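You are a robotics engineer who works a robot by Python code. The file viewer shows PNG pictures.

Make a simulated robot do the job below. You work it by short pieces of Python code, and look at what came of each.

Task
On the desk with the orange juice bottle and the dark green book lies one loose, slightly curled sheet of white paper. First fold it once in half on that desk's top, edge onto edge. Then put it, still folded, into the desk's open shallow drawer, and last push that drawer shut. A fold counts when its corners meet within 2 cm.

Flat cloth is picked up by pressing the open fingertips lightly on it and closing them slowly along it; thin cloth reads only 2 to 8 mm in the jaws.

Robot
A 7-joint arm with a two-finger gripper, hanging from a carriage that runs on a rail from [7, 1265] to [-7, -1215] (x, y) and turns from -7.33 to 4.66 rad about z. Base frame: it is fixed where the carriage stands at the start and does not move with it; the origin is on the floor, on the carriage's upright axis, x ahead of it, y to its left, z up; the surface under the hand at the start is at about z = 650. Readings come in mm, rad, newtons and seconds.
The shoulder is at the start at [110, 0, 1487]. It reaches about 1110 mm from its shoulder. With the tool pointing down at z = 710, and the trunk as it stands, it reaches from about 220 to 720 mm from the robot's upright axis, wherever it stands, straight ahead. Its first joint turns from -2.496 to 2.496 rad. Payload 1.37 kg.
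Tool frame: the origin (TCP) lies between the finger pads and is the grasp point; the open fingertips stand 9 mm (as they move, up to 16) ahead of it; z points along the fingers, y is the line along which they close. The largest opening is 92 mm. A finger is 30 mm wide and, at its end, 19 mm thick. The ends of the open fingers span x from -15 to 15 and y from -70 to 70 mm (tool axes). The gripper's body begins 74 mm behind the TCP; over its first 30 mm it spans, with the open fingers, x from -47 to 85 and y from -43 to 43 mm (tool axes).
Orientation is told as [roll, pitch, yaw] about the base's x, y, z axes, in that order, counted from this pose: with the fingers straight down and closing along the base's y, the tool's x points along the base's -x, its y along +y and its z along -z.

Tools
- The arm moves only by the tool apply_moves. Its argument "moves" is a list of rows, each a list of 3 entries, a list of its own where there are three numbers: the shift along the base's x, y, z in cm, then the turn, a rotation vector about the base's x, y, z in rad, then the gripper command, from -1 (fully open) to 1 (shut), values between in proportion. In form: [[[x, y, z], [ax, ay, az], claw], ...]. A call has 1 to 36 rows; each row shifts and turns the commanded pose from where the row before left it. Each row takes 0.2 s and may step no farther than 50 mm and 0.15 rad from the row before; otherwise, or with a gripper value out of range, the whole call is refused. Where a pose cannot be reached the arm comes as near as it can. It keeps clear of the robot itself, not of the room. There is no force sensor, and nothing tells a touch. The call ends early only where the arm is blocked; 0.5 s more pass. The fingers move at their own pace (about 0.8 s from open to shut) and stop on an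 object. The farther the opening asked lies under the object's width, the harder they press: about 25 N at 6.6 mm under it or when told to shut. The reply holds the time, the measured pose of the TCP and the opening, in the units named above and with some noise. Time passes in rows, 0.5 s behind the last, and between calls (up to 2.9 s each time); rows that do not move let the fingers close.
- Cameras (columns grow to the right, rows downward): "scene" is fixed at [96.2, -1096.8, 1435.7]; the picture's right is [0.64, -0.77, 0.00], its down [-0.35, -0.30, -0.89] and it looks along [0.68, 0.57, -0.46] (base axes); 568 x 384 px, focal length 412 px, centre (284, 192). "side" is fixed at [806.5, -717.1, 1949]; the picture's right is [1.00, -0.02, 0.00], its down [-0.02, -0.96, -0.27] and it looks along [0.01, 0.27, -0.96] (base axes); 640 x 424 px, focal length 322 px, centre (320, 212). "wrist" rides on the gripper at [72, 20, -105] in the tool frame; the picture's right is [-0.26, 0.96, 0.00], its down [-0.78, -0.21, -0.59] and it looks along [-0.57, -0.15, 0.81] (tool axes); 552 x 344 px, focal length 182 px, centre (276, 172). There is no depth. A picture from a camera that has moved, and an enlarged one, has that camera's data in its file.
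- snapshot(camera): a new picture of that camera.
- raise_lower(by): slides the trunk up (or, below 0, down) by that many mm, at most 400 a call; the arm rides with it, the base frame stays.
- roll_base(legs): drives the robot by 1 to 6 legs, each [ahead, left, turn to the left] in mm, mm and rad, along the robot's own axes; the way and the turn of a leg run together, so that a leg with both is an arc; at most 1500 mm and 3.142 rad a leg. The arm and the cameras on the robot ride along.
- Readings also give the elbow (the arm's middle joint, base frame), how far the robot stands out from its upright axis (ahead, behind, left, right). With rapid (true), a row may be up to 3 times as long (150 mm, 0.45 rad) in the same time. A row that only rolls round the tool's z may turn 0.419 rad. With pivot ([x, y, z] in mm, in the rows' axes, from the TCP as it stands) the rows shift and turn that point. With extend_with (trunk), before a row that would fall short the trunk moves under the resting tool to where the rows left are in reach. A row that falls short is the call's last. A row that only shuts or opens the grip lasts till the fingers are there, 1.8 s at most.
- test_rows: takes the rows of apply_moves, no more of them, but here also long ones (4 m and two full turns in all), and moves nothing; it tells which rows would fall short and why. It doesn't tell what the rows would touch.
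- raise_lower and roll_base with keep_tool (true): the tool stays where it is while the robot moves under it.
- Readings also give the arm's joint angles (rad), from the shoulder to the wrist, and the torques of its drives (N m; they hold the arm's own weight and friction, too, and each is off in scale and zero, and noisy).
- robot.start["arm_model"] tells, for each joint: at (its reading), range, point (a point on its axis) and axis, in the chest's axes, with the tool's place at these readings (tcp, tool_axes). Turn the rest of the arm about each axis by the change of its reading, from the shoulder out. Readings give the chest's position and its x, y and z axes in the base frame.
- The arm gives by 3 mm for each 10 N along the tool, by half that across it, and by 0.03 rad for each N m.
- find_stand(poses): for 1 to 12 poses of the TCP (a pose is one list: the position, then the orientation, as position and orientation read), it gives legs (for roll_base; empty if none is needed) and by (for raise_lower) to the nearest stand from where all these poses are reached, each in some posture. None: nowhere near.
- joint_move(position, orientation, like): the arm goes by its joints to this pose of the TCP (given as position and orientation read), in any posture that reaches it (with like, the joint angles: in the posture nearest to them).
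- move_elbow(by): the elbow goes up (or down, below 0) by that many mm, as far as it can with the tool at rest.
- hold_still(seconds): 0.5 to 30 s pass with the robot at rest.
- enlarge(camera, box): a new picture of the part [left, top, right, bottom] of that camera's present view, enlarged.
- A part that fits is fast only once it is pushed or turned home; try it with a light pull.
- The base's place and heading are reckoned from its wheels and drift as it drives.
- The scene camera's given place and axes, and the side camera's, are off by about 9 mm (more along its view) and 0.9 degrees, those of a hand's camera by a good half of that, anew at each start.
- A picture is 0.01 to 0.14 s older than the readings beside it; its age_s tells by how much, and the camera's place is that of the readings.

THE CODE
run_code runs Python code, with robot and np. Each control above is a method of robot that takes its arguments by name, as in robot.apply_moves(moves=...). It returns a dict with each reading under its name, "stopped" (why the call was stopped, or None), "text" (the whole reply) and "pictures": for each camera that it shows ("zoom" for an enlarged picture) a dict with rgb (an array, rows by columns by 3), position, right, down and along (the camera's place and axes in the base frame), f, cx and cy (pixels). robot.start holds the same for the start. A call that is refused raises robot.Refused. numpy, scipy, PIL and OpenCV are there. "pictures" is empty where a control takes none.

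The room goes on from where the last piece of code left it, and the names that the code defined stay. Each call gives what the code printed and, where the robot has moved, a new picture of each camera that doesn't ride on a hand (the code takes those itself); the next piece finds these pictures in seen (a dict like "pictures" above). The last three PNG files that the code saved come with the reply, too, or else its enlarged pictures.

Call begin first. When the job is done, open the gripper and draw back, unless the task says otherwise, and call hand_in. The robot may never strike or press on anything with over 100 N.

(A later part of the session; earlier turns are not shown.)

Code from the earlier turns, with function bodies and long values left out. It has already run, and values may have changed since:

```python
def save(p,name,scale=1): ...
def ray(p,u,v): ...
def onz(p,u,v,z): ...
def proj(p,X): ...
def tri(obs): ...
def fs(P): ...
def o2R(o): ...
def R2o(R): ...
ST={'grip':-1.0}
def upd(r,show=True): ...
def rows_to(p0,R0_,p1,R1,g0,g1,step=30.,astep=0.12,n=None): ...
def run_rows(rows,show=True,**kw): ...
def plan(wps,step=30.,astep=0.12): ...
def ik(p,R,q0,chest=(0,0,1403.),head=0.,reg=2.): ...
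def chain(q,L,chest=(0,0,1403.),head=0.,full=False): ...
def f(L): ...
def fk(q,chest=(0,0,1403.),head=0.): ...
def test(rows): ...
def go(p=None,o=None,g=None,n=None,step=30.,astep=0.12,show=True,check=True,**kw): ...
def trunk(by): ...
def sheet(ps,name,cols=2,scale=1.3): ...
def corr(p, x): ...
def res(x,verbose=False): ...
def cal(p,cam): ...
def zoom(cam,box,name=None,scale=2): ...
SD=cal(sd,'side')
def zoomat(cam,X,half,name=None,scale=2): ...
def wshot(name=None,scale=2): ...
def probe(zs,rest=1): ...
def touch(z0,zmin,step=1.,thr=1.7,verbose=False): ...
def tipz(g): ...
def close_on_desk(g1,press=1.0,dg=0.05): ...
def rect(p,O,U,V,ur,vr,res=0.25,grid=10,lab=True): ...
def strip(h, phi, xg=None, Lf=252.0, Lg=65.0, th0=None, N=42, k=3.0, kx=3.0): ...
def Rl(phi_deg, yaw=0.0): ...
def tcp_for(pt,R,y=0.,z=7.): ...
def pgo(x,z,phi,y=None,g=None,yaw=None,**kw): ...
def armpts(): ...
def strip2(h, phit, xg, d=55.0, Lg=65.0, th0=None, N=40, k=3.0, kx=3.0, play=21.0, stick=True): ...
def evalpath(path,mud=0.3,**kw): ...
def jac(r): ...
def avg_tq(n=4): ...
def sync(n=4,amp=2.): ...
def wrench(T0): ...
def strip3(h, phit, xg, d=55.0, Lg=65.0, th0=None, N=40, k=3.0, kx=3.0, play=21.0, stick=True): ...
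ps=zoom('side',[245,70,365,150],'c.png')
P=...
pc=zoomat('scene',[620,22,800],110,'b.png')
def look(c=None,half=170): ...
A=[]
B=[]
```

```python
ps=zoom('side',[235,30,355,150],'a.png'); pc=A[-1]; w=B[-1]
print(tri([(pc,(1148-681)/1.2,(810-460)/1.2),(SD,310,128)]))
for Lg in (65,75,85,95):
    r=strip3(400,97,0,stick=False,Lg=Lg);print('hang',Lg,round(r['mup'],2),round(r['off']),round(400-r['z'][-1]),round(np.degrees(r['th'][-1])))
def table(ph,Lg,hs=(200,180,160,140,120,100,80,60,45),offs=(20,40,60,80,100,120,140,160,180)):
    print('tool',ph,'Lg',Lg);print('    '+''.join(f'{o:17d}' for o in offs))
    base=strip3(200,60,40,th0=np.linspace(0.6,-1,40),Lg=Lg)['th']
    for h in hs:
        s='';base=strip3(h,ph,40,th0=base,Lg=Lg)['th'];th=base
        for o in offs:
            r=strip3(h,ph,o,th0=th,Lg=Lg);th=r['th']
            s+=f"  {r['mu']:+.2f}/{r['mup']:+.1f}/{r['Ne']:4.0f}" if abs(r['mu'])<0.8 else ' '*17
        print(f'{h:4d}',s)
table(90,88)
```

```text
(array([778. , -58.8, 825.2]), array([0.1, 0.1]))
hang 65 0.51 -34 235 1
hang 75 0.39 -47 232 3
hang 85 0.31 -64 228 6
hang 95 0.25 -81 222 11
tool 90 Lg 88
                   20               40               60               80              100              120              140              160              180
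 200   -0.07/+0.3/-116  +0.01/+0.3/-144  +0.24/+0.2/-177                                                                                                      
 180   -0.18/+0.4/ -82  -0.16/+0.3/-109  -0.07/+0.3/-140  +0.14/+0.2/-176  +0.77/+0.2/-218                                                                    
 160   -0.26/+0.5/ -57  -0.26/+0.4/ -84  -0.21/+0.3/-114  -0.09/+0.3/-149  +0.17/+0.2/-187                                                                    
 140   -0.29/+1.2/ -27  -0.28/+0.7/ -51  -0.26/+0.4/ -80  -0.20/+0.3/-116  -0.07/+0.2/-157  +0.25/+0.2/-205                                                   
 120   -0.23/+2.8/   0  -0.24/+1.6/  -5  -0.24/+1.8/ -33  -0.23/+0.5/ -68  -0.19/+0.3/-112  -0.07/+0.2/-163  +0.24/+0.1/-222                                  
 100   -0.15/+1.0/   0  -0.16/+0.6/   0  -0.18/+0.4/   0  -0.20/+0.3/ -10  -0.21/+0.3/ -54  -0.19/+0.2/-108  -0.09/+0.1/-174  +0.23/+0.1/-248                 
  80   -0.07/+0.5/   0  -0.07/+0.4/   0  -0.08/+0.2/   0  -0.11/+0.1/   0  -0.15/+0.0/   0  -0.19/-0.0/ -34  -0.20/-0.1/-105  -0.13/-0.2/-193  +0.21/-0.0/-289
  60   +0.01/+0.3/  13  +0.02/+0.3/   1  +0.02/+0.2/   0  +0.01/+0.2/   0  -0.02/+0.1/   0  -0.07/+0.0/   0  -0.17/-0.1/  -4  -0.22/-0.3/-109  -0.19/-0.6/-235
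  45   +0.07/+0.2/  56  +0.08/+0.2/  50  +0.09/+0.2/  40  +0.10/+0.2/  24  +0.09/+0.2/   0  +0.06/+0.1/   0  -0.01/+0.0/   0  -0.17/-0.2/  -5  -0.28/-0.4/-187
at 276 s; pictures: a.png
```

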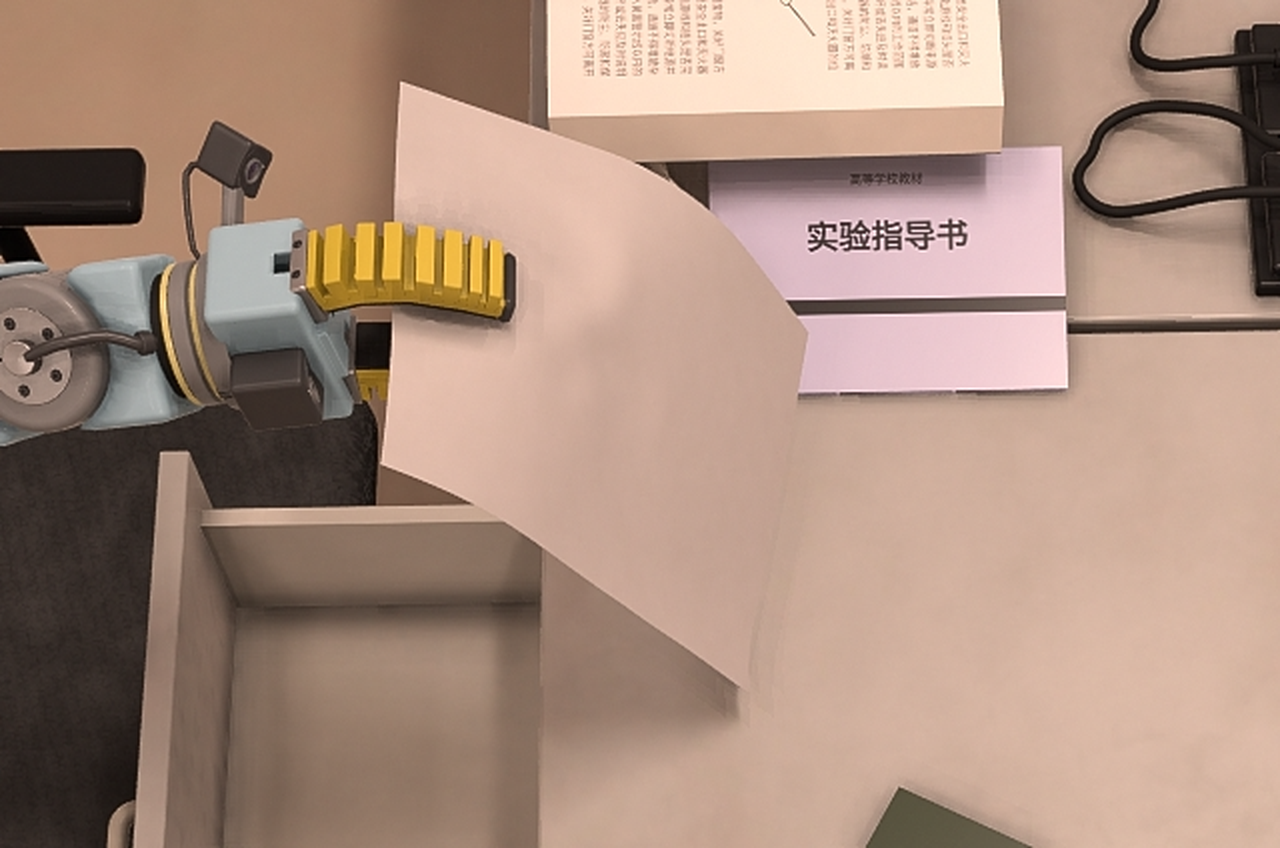

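```python
A=[];B=[]
PY=16
pgo(620,1050,88,step=7,astep=0.04); look([680,22,930],190); print(armpts()[4:].round(0).tolist())
pgo(565,1050,82,step=7,astep=0.04); look([630,22,930],190); print(armpts()[4:].round(0).tolist())
sheet(A,'a.png',2,1.2); sheet(B,'b.png',2,1.2); ps=zoom('side',[200,30,320,150],'c.png')
```

```text
t 278.5 p [613.2, 16.9, 1052.1] o [1.537, -0.004, -1.574] w 3.5 q [-0.199, -0.122, 0.19, 0.55, -0.698, -0.166, 2.588] elb [153.5, -63.1, 1017.6] stopped None
[[61.0, -9.0, 1271.0], [40.0, -27.0, 1208.0], [23.0, -56.0, 1149.0], [41.0, -74.0, 1086.0], [89.0, -76.0, 1037.0], [152.0, -62.0, 1018.0], [213.0, -34.0, 1033.0], [267.0, -10.0, 1046.0], [332.0, 9.0, 1056.0], [399.0, 18.0, 1059.0], [459.0, 17.0, 1057.0]]
t 281.3 p [557.0, 15.9, 1051.2] o [1.435, 0.002, -1.572] w 3.5 q [-0.131, -0.175, 0.248, 0.611, -0.506, -0.216, 2.484] elb [106.8, -79.6, 1036.7] stopped None
[[41.0, -10.0, 1278.0], [10.0, -31.0, 1221.0], [-15.0, -67.0, 1169.0], [-3.0, -92.0, 1107.0], [44.0, -97.0, 1057.0], [107.0, -80.0, 1037.0], [164.0, -48.0, 1055.0], [215.0, -19.0, 1071.0], [279.0, 4.0, 1080.0], [346.0, 16.0, 1080.0], [405.0, 16.0, 1073.0]]
at 282 s; pictures: scene, side, a.png, b.png, c.png
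```

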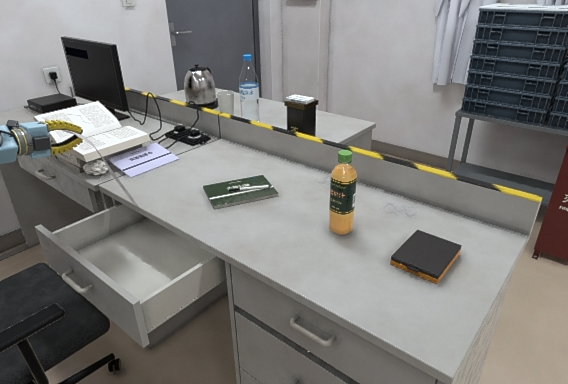

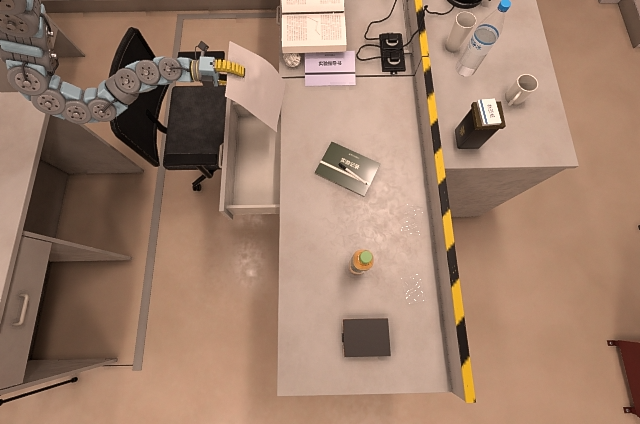

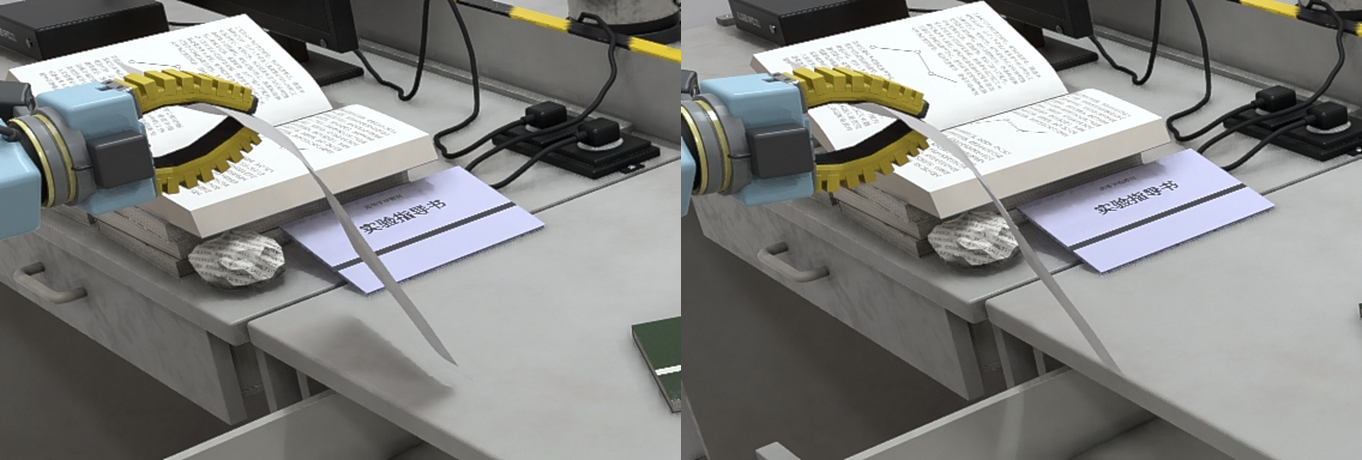

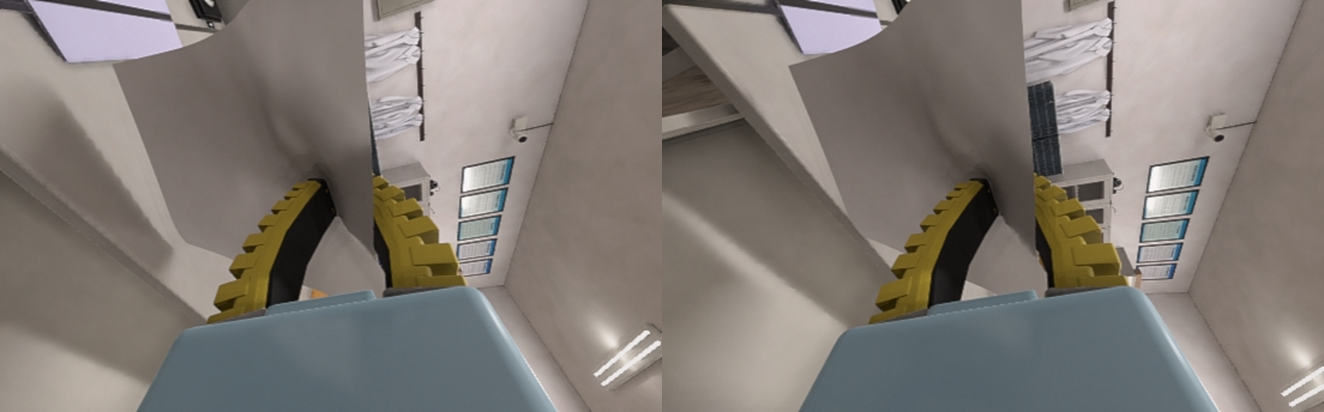

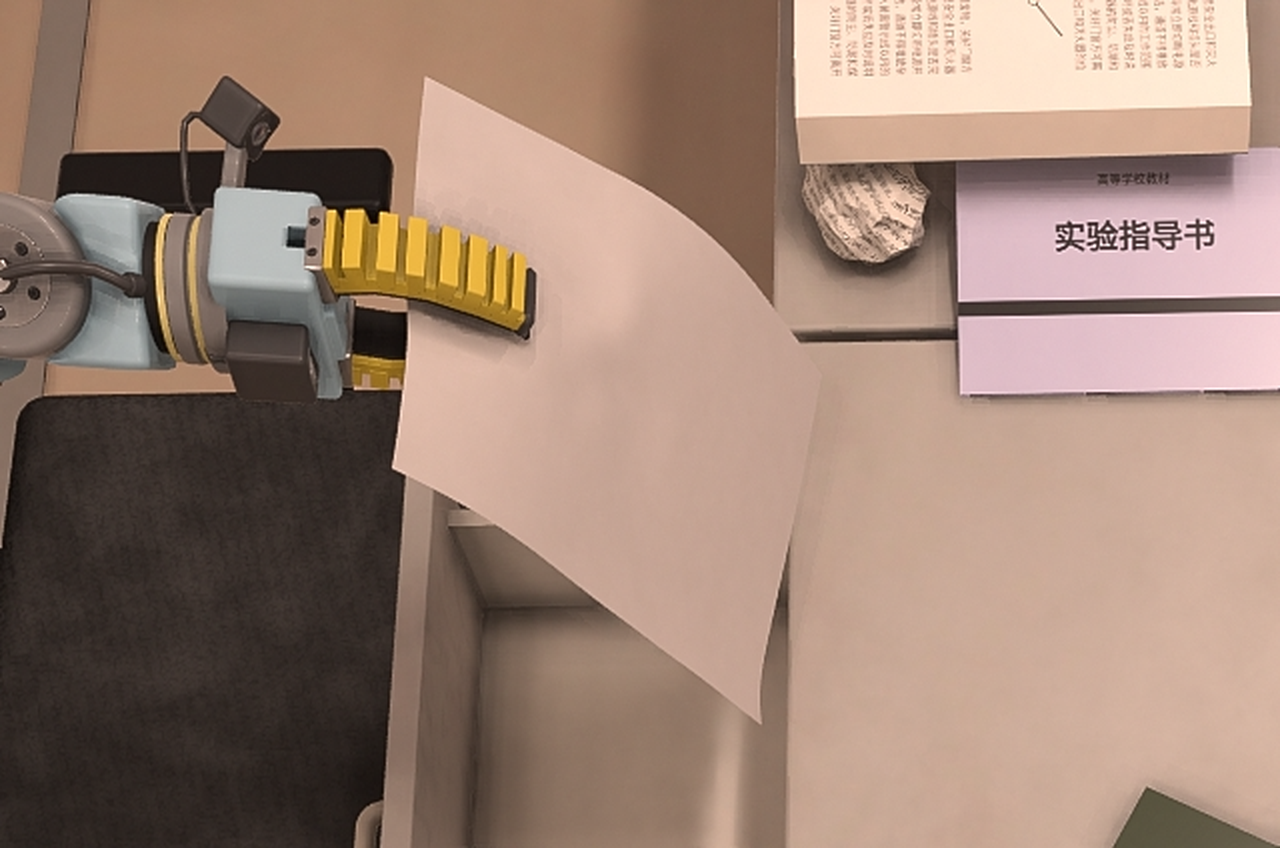

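```python
A=[];B=[]
pgo(545,1040,74,step=5,astep=0.03); look([610,22,930],190); print(armpts()[4:].round(0).tolist())
sheet(A+B,'a.png',2,1.2); ps=zoom('side',[200,30,320,150],'c.png')
```

```text
TEST: would fall short: row 5 (row 5: joint 4 at its end (1 is at the shoulder); short by 4.0 mm and 0.017 rad; the last pose is in reach with the trunk moved by 50.0 mm; with extend_with the robot looks for a place from which the rows are in reach)
[[41.0, -10.0, 1278.0], [10.0, -31.0, 1221.0], [-15.0, -67.0, 1169.0], [-3.0, -92.0, 1107.0], [44.0, -97.0, 1057.0], [107.0, -80.0, 1037.0], [164.0, -48.0, 1055.0], [215.0, -19.0, 1071.0], [279.0, 4.0, 1080.0], [346.0, 16.0, 1080.0], [405.0, 16.0, 1073.0]]
at 282 s; pictures: scene, side, a.png, c.png
```

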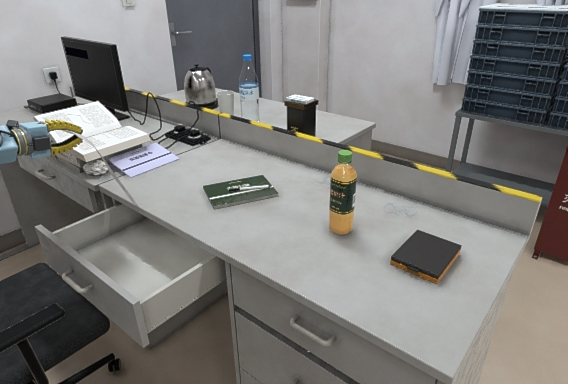

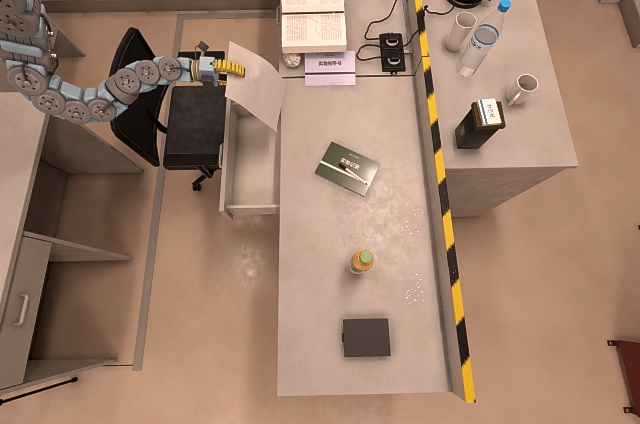

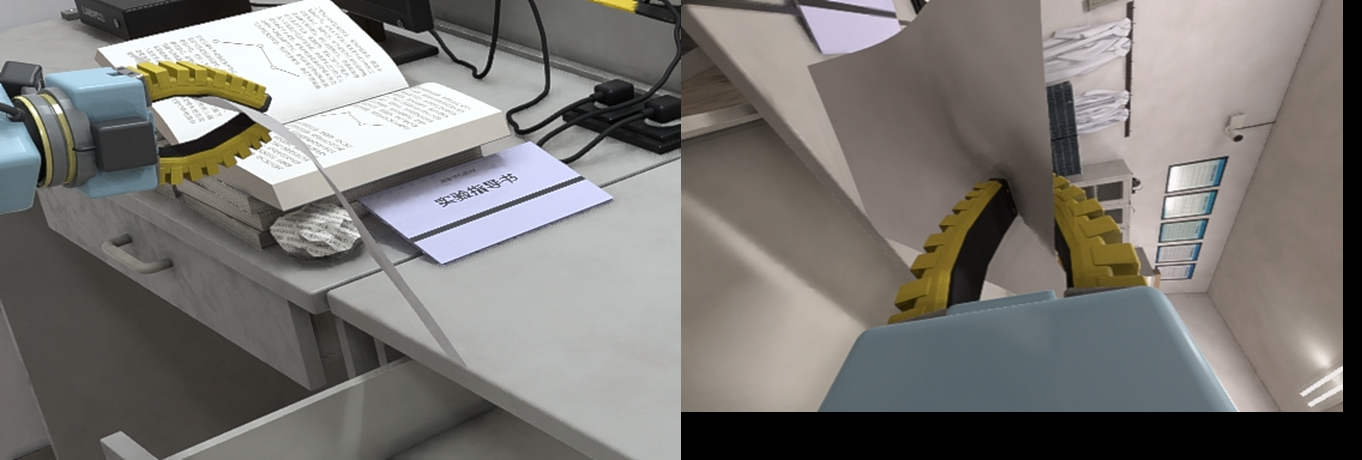

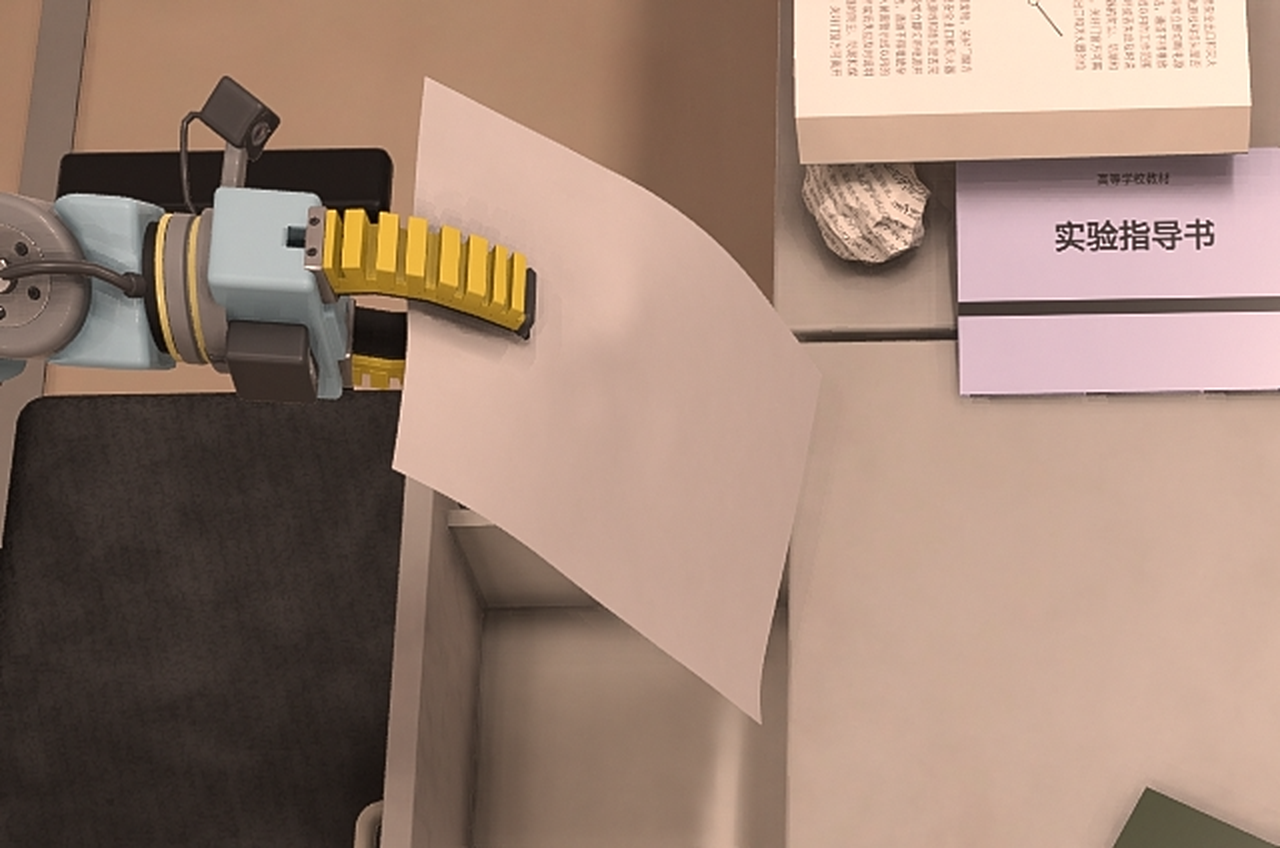

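```python
A=[];B=[]
pgo(538,1028,80,step=5,astep=0.03); look([610,22,900],190); S1=zoom('side',[200,30,320,150])
if not ST['bad']:
    pgo(534,1000,80,step=5,astep=0.03); look([610,22,900],190); print(armpts()[4:].round(0).tolist())
sheet(A+B,'a.png',2,1.2); sheet([S1,zoom('side',[200,30,320,150])],'c.png',2,1.1)
```

```text
t 284.1 p [531.9, 16.7, 1029.3] o [1.4, -0.004, -1.57] w 3.5 q [-0.15, -0.199, 0.213, 0.613, -0.548, -0.208, 2.464] elb [76.8, -74.6, 1035.0] stopped None
t 286.3 p [527.6, 15.9, 1002.5] o [1.4, -0.004, -1.57] w 3.5 q [-0.194, -0.201, 0.141, 0.585, -0.663, -0.168, 2.471] elb [67.3, -58.8, 1023.5] stopped None
[[33.0, -15.0, 1283.0], [-3.0, -32.0, 1228.0], [-36.0, -58.0, 1174.0], [-33.0, -73.0, 1107.0], [5.0, -74.0, 1051.0], [65.0, -58.0, 1023.0], [128.0, -33.0, 1032.0], [184.0, -10.0, 1041.0], [250.0, 8.0, 1044.0], [317.0, 16.0, 1039.0], [376.0, 16.0, 1029.0]]
at 286 s; pictures: scene, side, a.png, c.png
```

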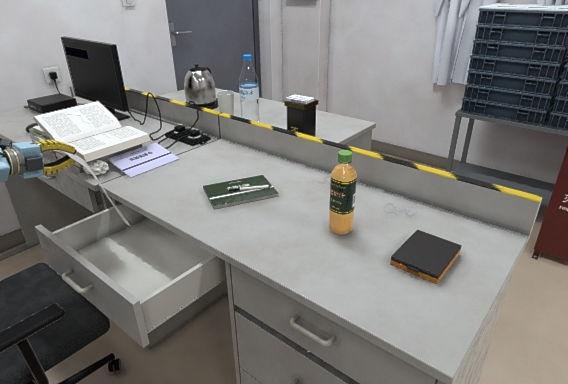

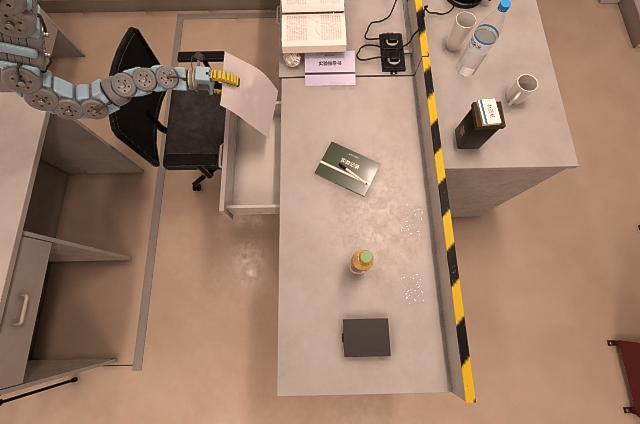

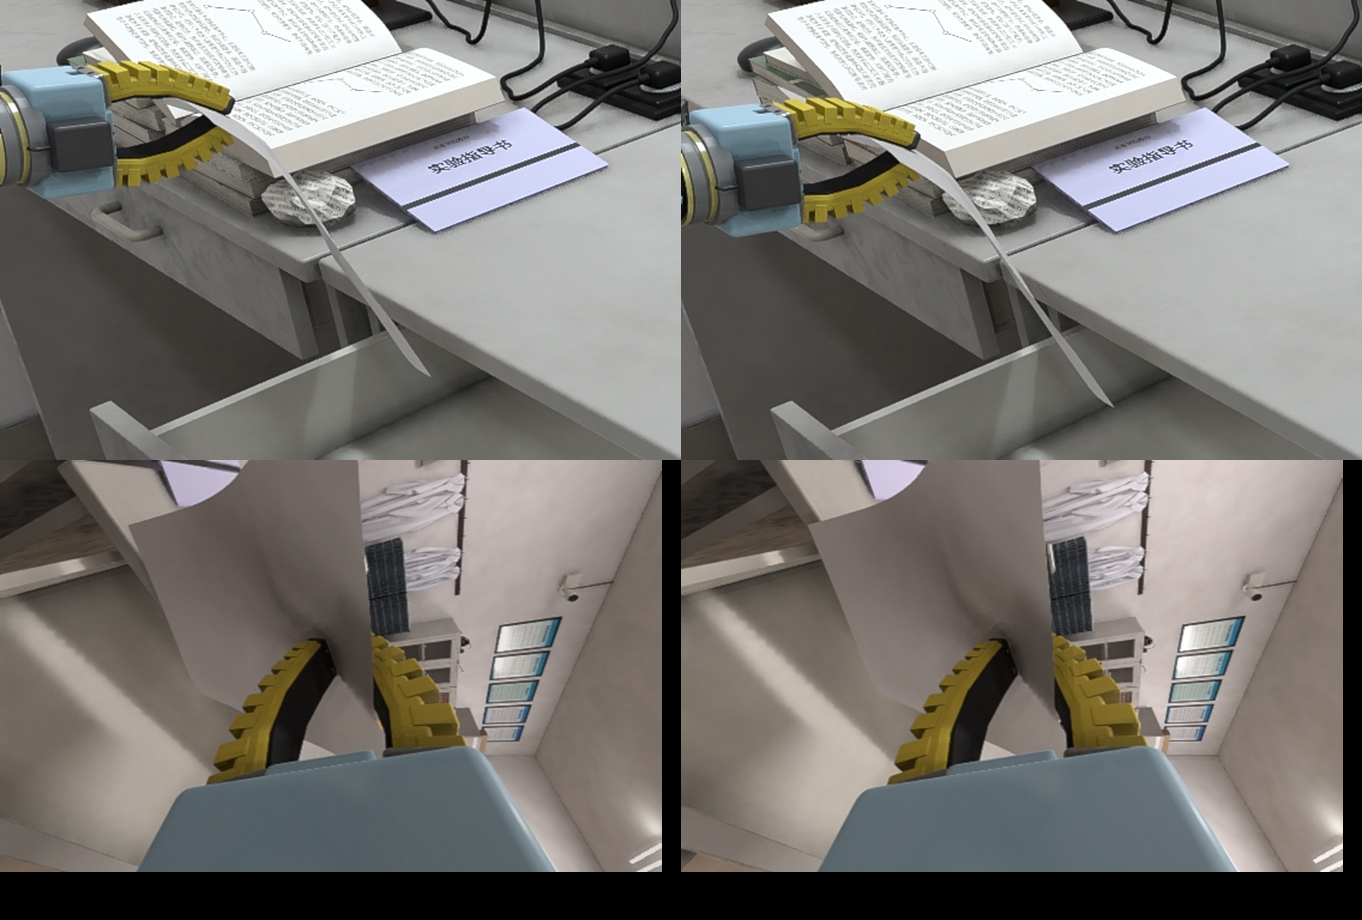

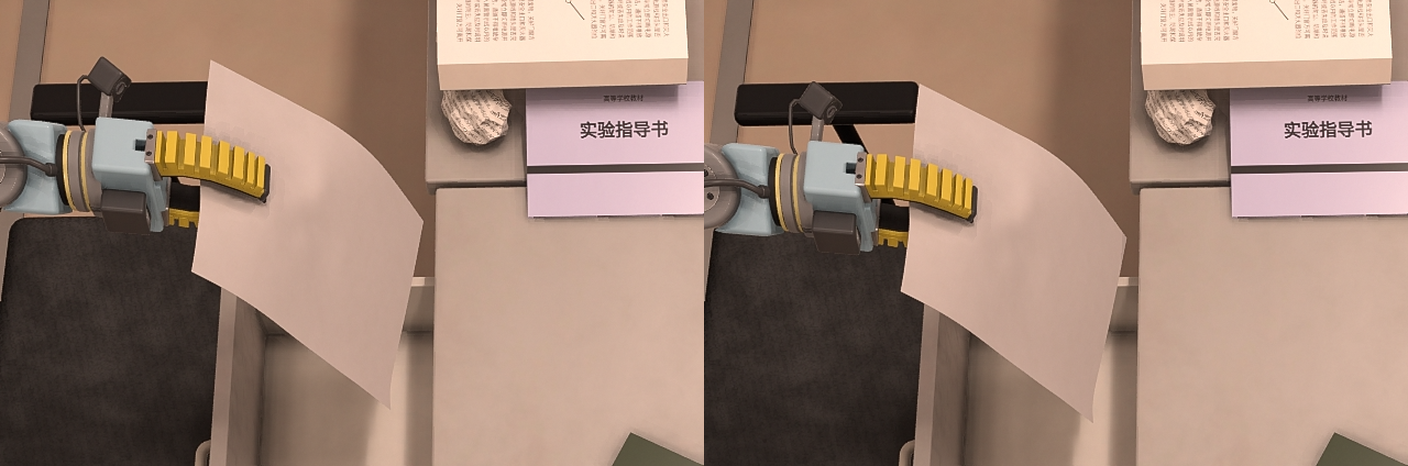

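```python
S2=zoom('side',[200,30,320,150])
print('FL',tri([(B[-1],106,54),(S2,(1126-704)/1.1,237/1.1)]),'FR',tri([(A[-1],(1113-681)/1.2,407/1.2),(S2,(1092-704)/1.1,423/1.1)]))
A=[];B=[];SS=[]
def look(c,half=190,box=(215,40,345,150)):
    A.append(zoomat('scene',c,half)); B.append(wshot()); SS.append(zoom('side',box))
def show():
    sheet(A,'a.png',2,1.2); sheet(B,'b.png',2,1.2); sheet(SS,'c.png',2,1.1)
    global A0,B0,S0
    A0,B0,S0=A[:],B[:],SS[:]; A.clear();B.clear();SS.clear()
pgo(534,985,80,step=5)
pgo(570,987,80,step=5); look([630,22,890])
pgo(610,995,80,step=5); look([640,22,890])
show()
```

```text
FL (array([647.6, 135.5, 797.2]), array([1.4, 1.4])) FR (array([609. , -68.2, 764.1]), array([0.1, 0.1]))
t 287.4 p [526.9, 16.5, 986.4] o [1.4, -0.004, -1.57] w 3.5 q [-0.195, -0.197, 0.099, 0.569, -0.709, -0.141, 2.454] elb [60.0, -45.0, 1012.5] stopped None
t 289.5 p [563.0, 16.1, 989.1] o [1.4, -0.004, -1.57] w 3.5 q [-0.201, -0.164, 0.145, 0.553, -0.646, -0.159, 2.48] elb [99.4, -56.2, 1013.8] stopped None
t 291.8 p [602.0, 17.0, 997.7] o [1.4, -0.004, -1.57] w 3.5 q [-0.218, -0.129, 0.192, 0.539, -0.564, -0.182, 2.496] elb [143.7, -65.9, 1013.0] stopped None
at 292 s; pictures: scene, side, a.png, b.png, c.png
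```

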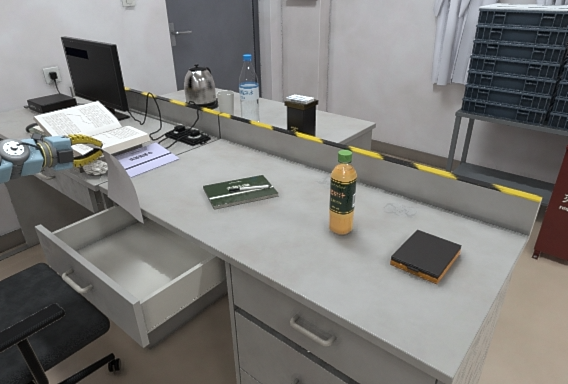

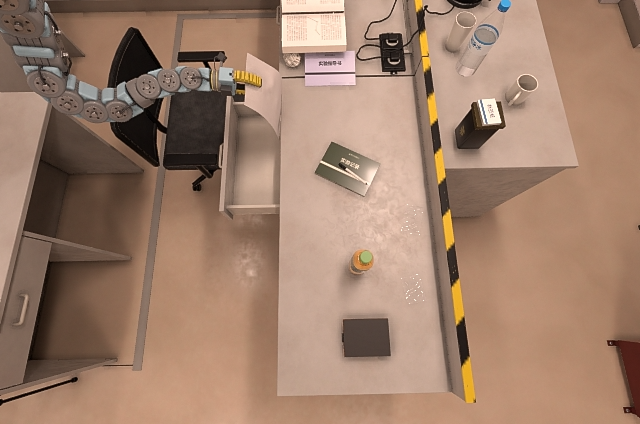

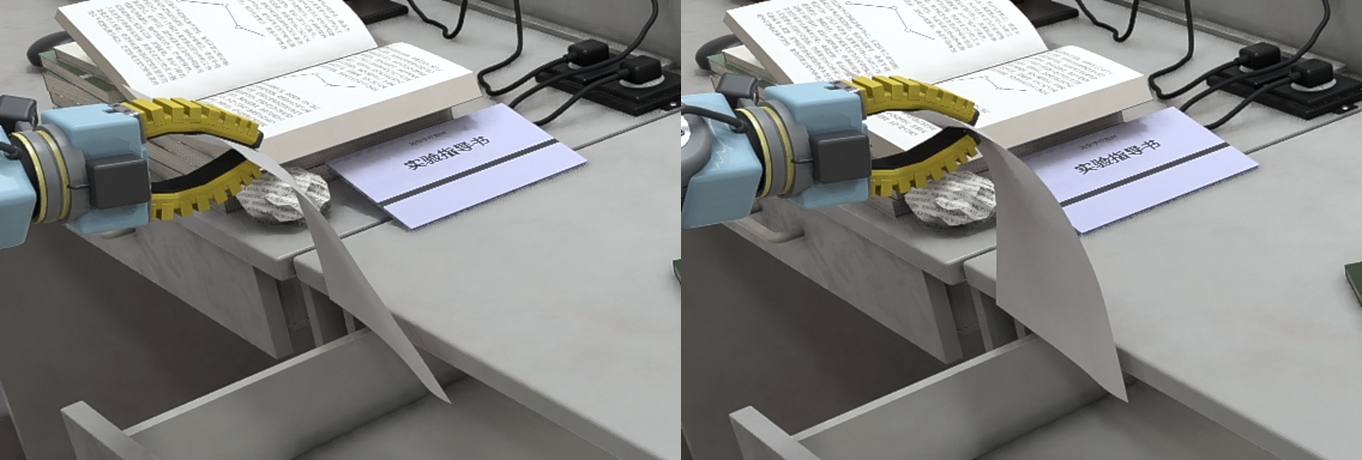

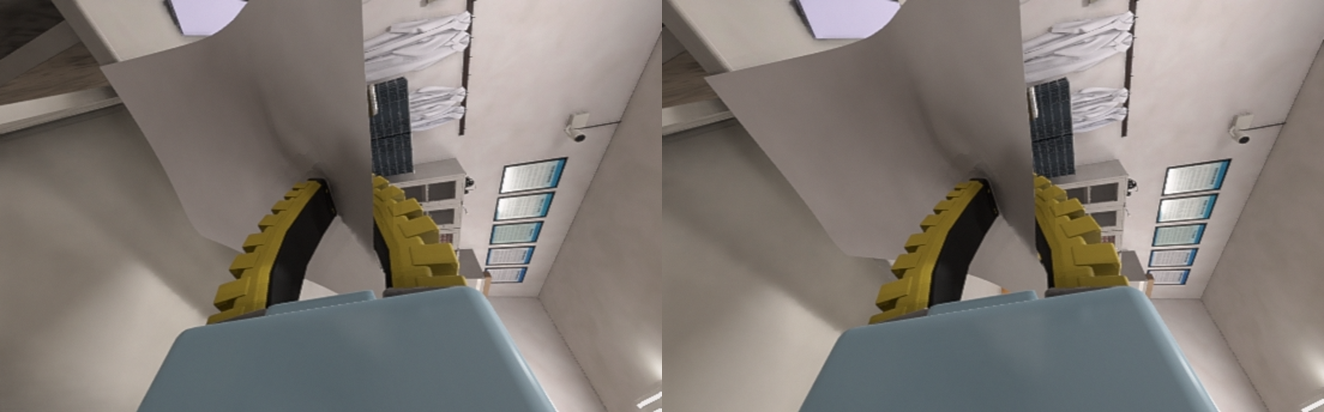

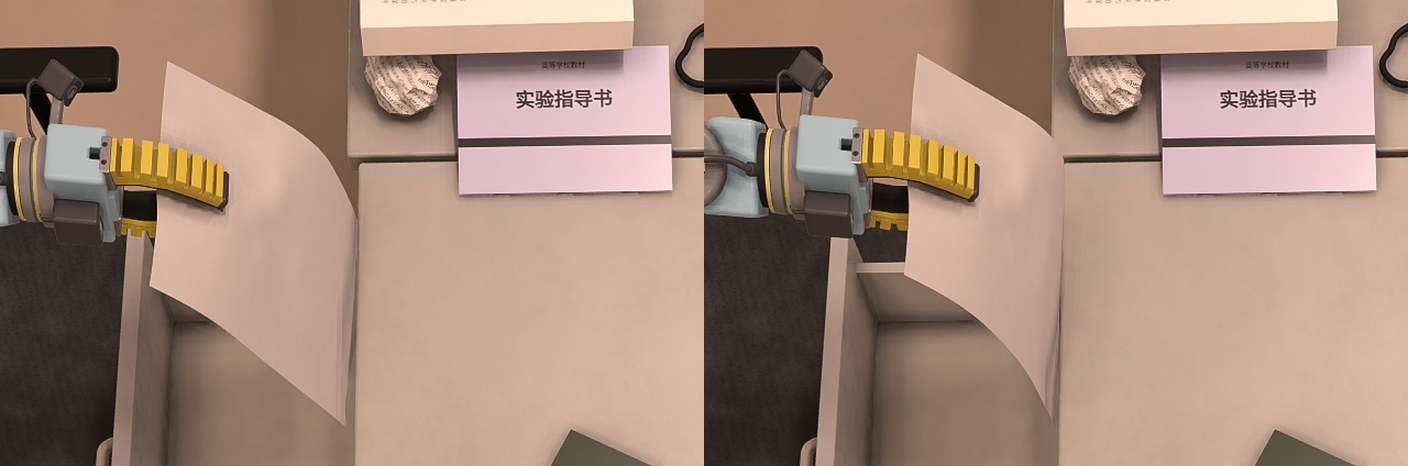

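```python
pgo(645,997,80,step=5); look([660,22,890])
pgo(680,995,80,step=5); look([690,22,890])
pgo(705,990,82,step=5); look([700,22,890])
pgo(725,980,84,step=5); look([710,22,890])
show()
```

```text
t 294.1 p [637.4, 16.2, 998.8] o [1.4, -0.004, -1.57] w 3.5 q [-0.232, -0.096, 0.206, 0.517, -0.508, -0.182, 2.477] elb [180.4, -65.0, 1018.6] stopped None
t 296.1 p [672.0, 17.0, 995.9] o [1.4, -0.004, -1.57] w 3.5 q [-0.255, -0.065, 0.208, 0.487, -0.492, -0.173, 2.478] elb [213.5, -61.9, 1013.5] stopped None
t 297.8 p [697.7, 15.3, 989.9] o [1.433, 0.002, -1.571] w 3.5 q [-0.241, -0.037, 0.166, 0.454, -0.572, -0.136, 2.48] elb [232.6, -44.2, 1008.2] stopped None
t 299.6 p [716.8, 17.6, 980.8] o [1.467, -0.002, -1.573] w 3.5 q [-0.18, -0.014, 0.099, 0.419, -0.681, -0.087, 2.454] elb [243.6, -21.9, 997.8] stopped None
at 300 s; pictures: scene, side, a.png, b.png, c.png
```

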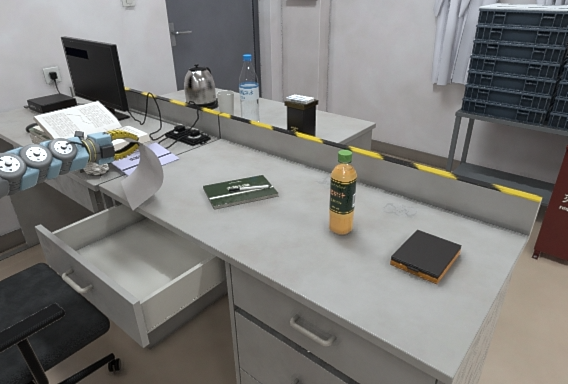

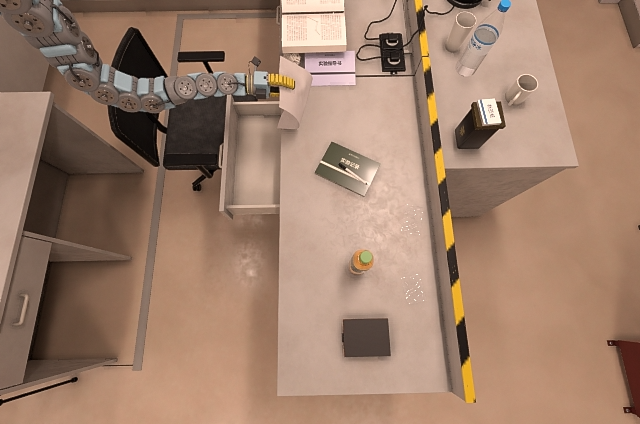

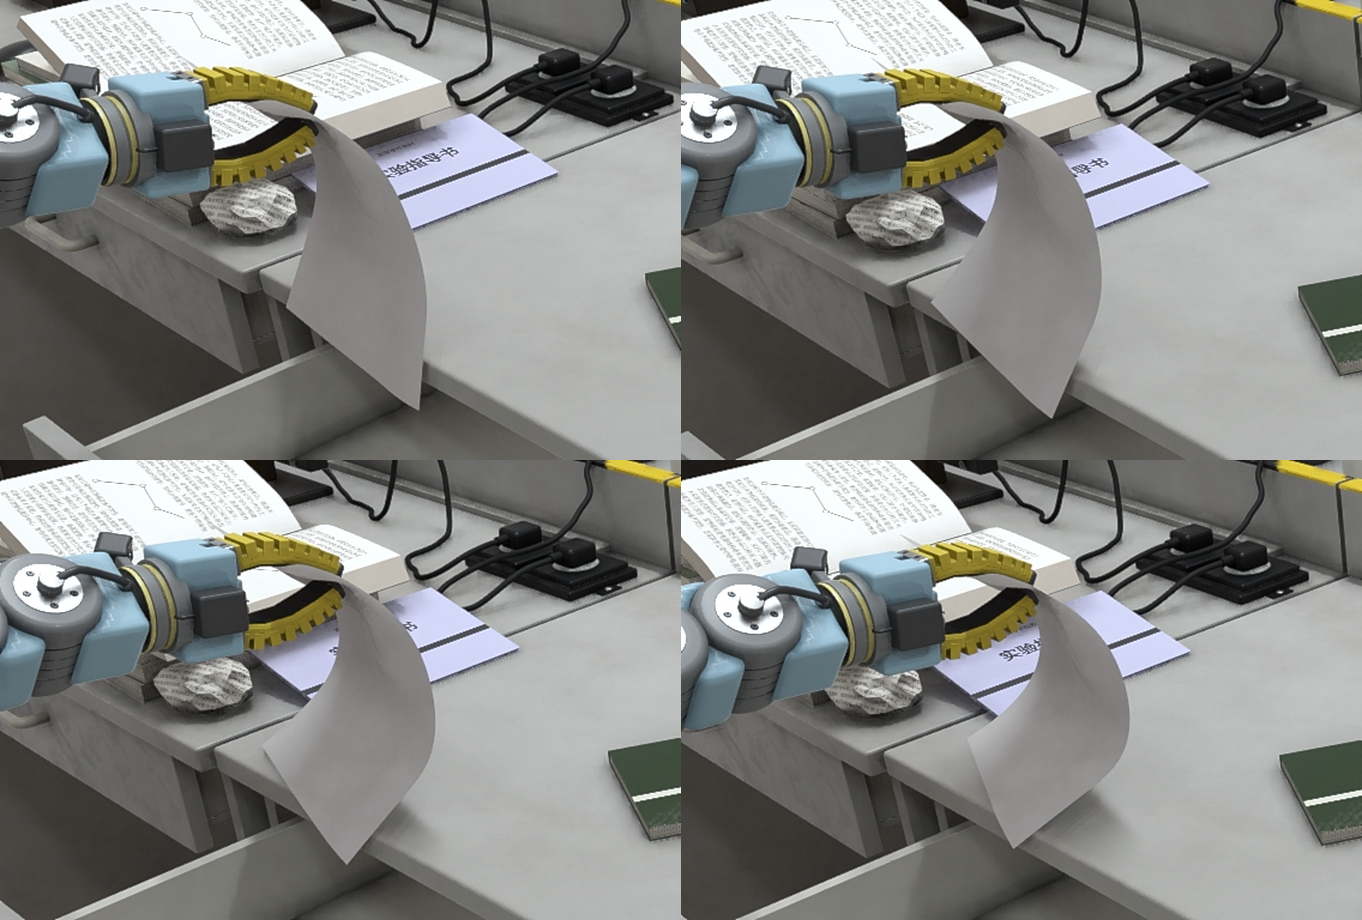

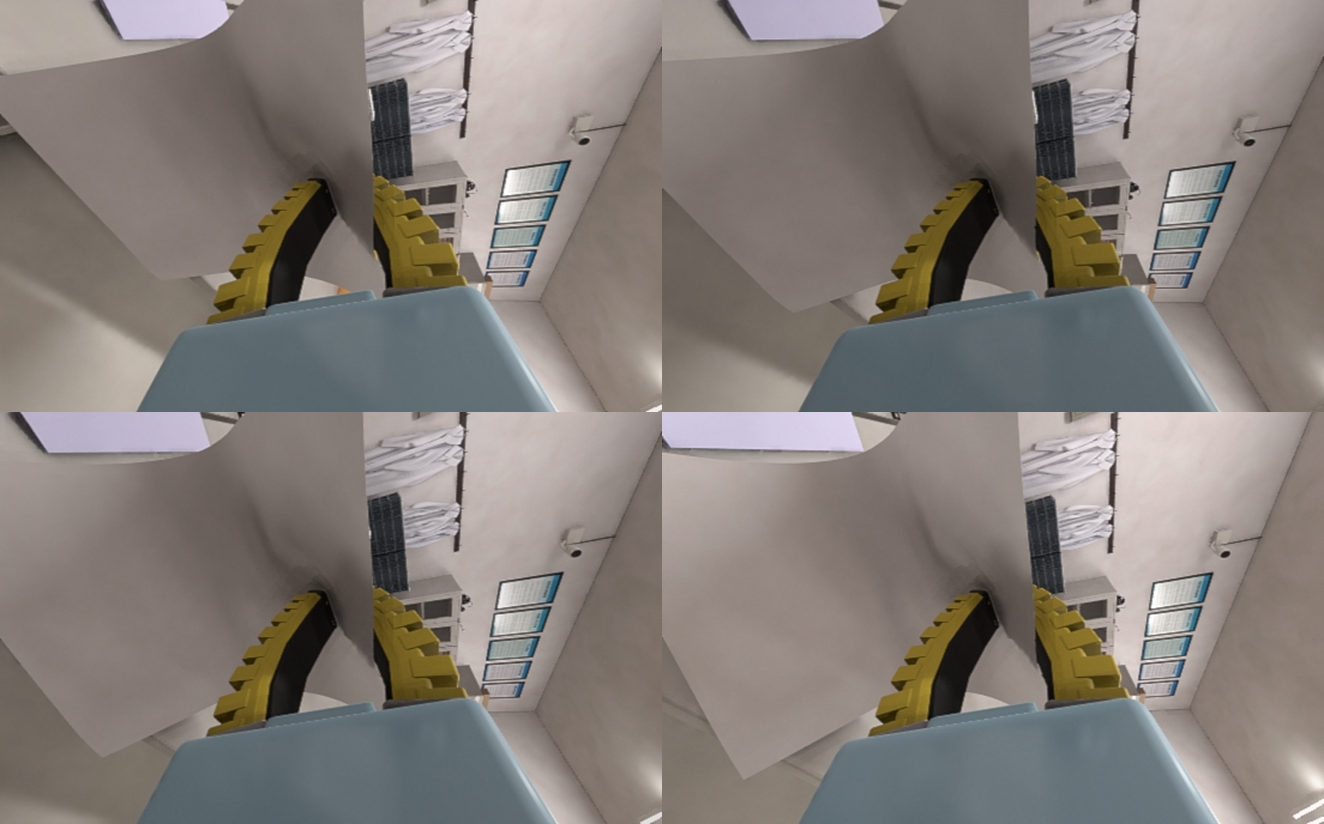

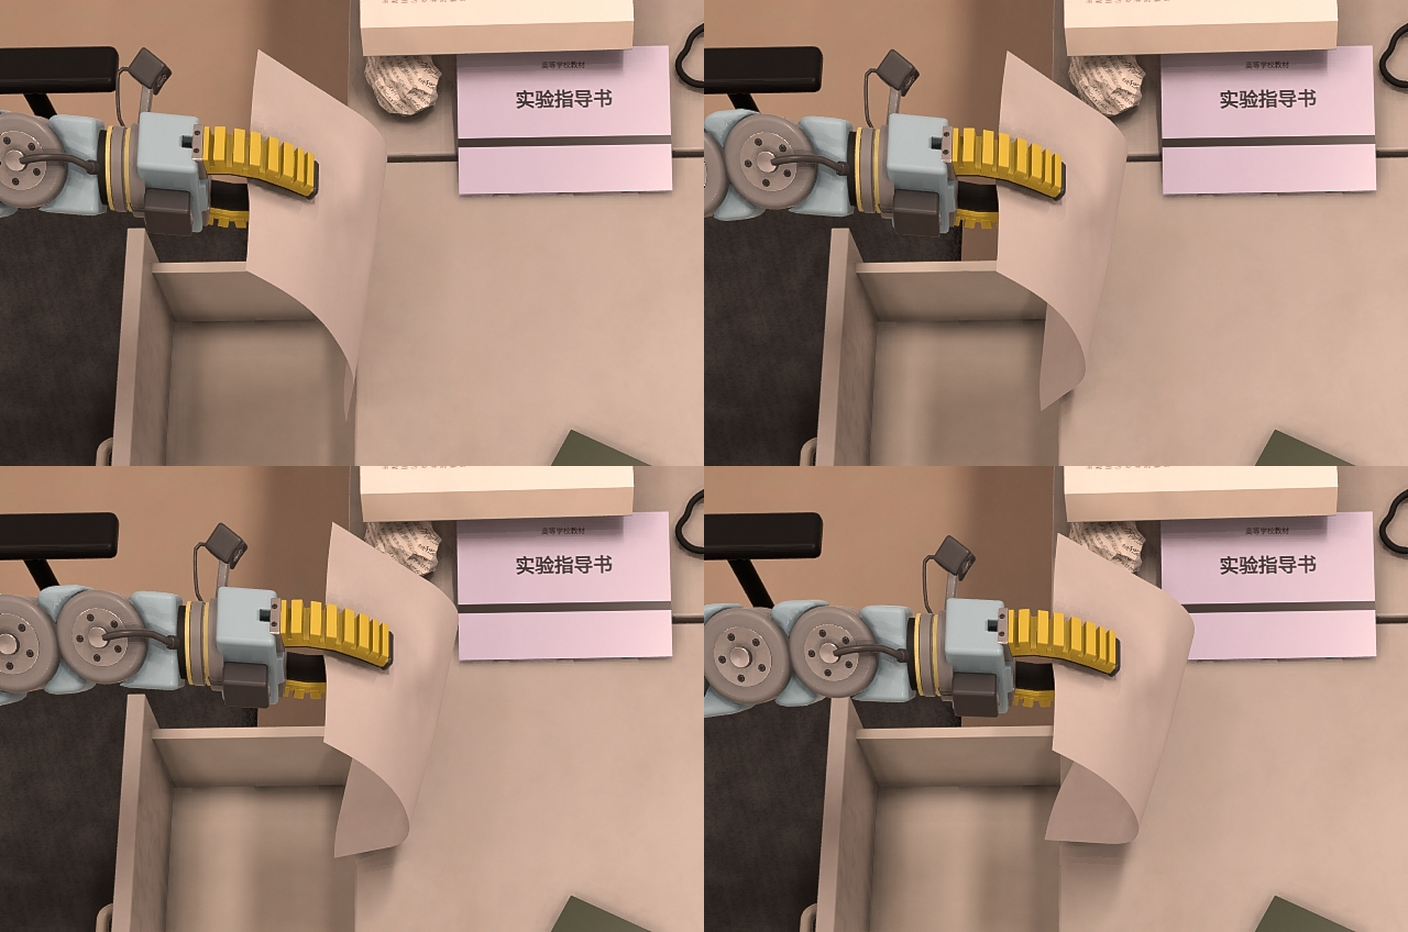

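```python
def px(k,u,v,cam):
    # pixel in a 2-column contact sheet -> picture k
    if cam=='scene': return (A0[k],(u-681*(k%2))/1.2,(v-460*(k//2))/1.2)
    if cam=='side': return (S0[k],(u-704*(k%2))/1.1,(v-466*(k//2))/1.1)
    return (B0[k],(u-662*(k%2))/1.2,(v-412*(k//2))/1.2)
print('FR',tri([px(3,1014,849,'scene'),px(3,1045,839,'side'),px(3,744,779,'wrist')]))
print('NR',tri([px(3,985,580,'scene'),px(3,1052,750,'side')]))
print('NL',tri([px(3,897,532,'scene'),px(3,1058,533,'side')]))
pgo(760,965,86,step=5); look([740,22,880],170,(245,45,375,155))
pgo(790,945,88,step=5); look([760,22,870],170,(245,45,375,155))
pgo(815,922,88,step=5); look([770,22,860],170,(245,45,375,155))
pgo(838,900,88,step=5); look([780,22,850],170,(245,45,375,155))
show(); print(armpts()[4:].round(0).tolist())
```

```text
FR (array([646.1, -34.7, 789.5]), array([1.1, 0.8, 1.7]))
NR (array([ 666.2,  -71.2, 1013.6]), array([19.2, 19.2]))
NL (array([ 683.2,  118.1, 1013.4]), array([0.6, 0.6]))
t 301.6 p [753.5, 15.4, 965.8] o [1.497, -0.007, -1.576] w 3.5 q [-0.026, 0.03, -0.016, 0.361, -0.833, -0.017, 2.37] elb [278.9, 12.0, 993.0] stopped None
t 303.8 p [783.0, 15.4, 945.9] o [1.533, -0.002, -1.571] w 3.5 q [0.271, 0.059, -0.175, 0.284, -0.929, 0.075, 2.128] elb [309.6, 41.9, 1000.3] stopped None
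t 305.7 p [808.4, 15.9, 922.4] o [1.533, -0.002, -1.575] w 3.5 q [0.517, 0.091, -0.269, 0.194, -0.838, 0.131, 1.817] elb [347.3, 38.1, 1014.1] stopped None
t 307.7 p [830.4, 16.5, 900.9] o [1.533, -0.002, -1.577] w 3.5 q [0.714, 0.154, -0.319, 0.058, -0.552, 0.204, 1.426] elb [388.7, 0.3, 1032.2] stopped None
[[157.0, -40.0, 1273.0], [193.0, -43.0, 1215.0], [238.0, -29.0, 1166.0], [286.0, -16.0, 1119.0], [336.0, -6.0, 1073.0], [388.0, 1.0, 1030.0], [443.0, 6.0, 990.0], [491.0, 11.0, 953.0], [553.0, 14.0, 924.0], [619.0, 16.0, 908.0], [679.0, 15.0, 906.0]]
at 308 s; pictures: scene, side, a.png, b.png, c.png
```

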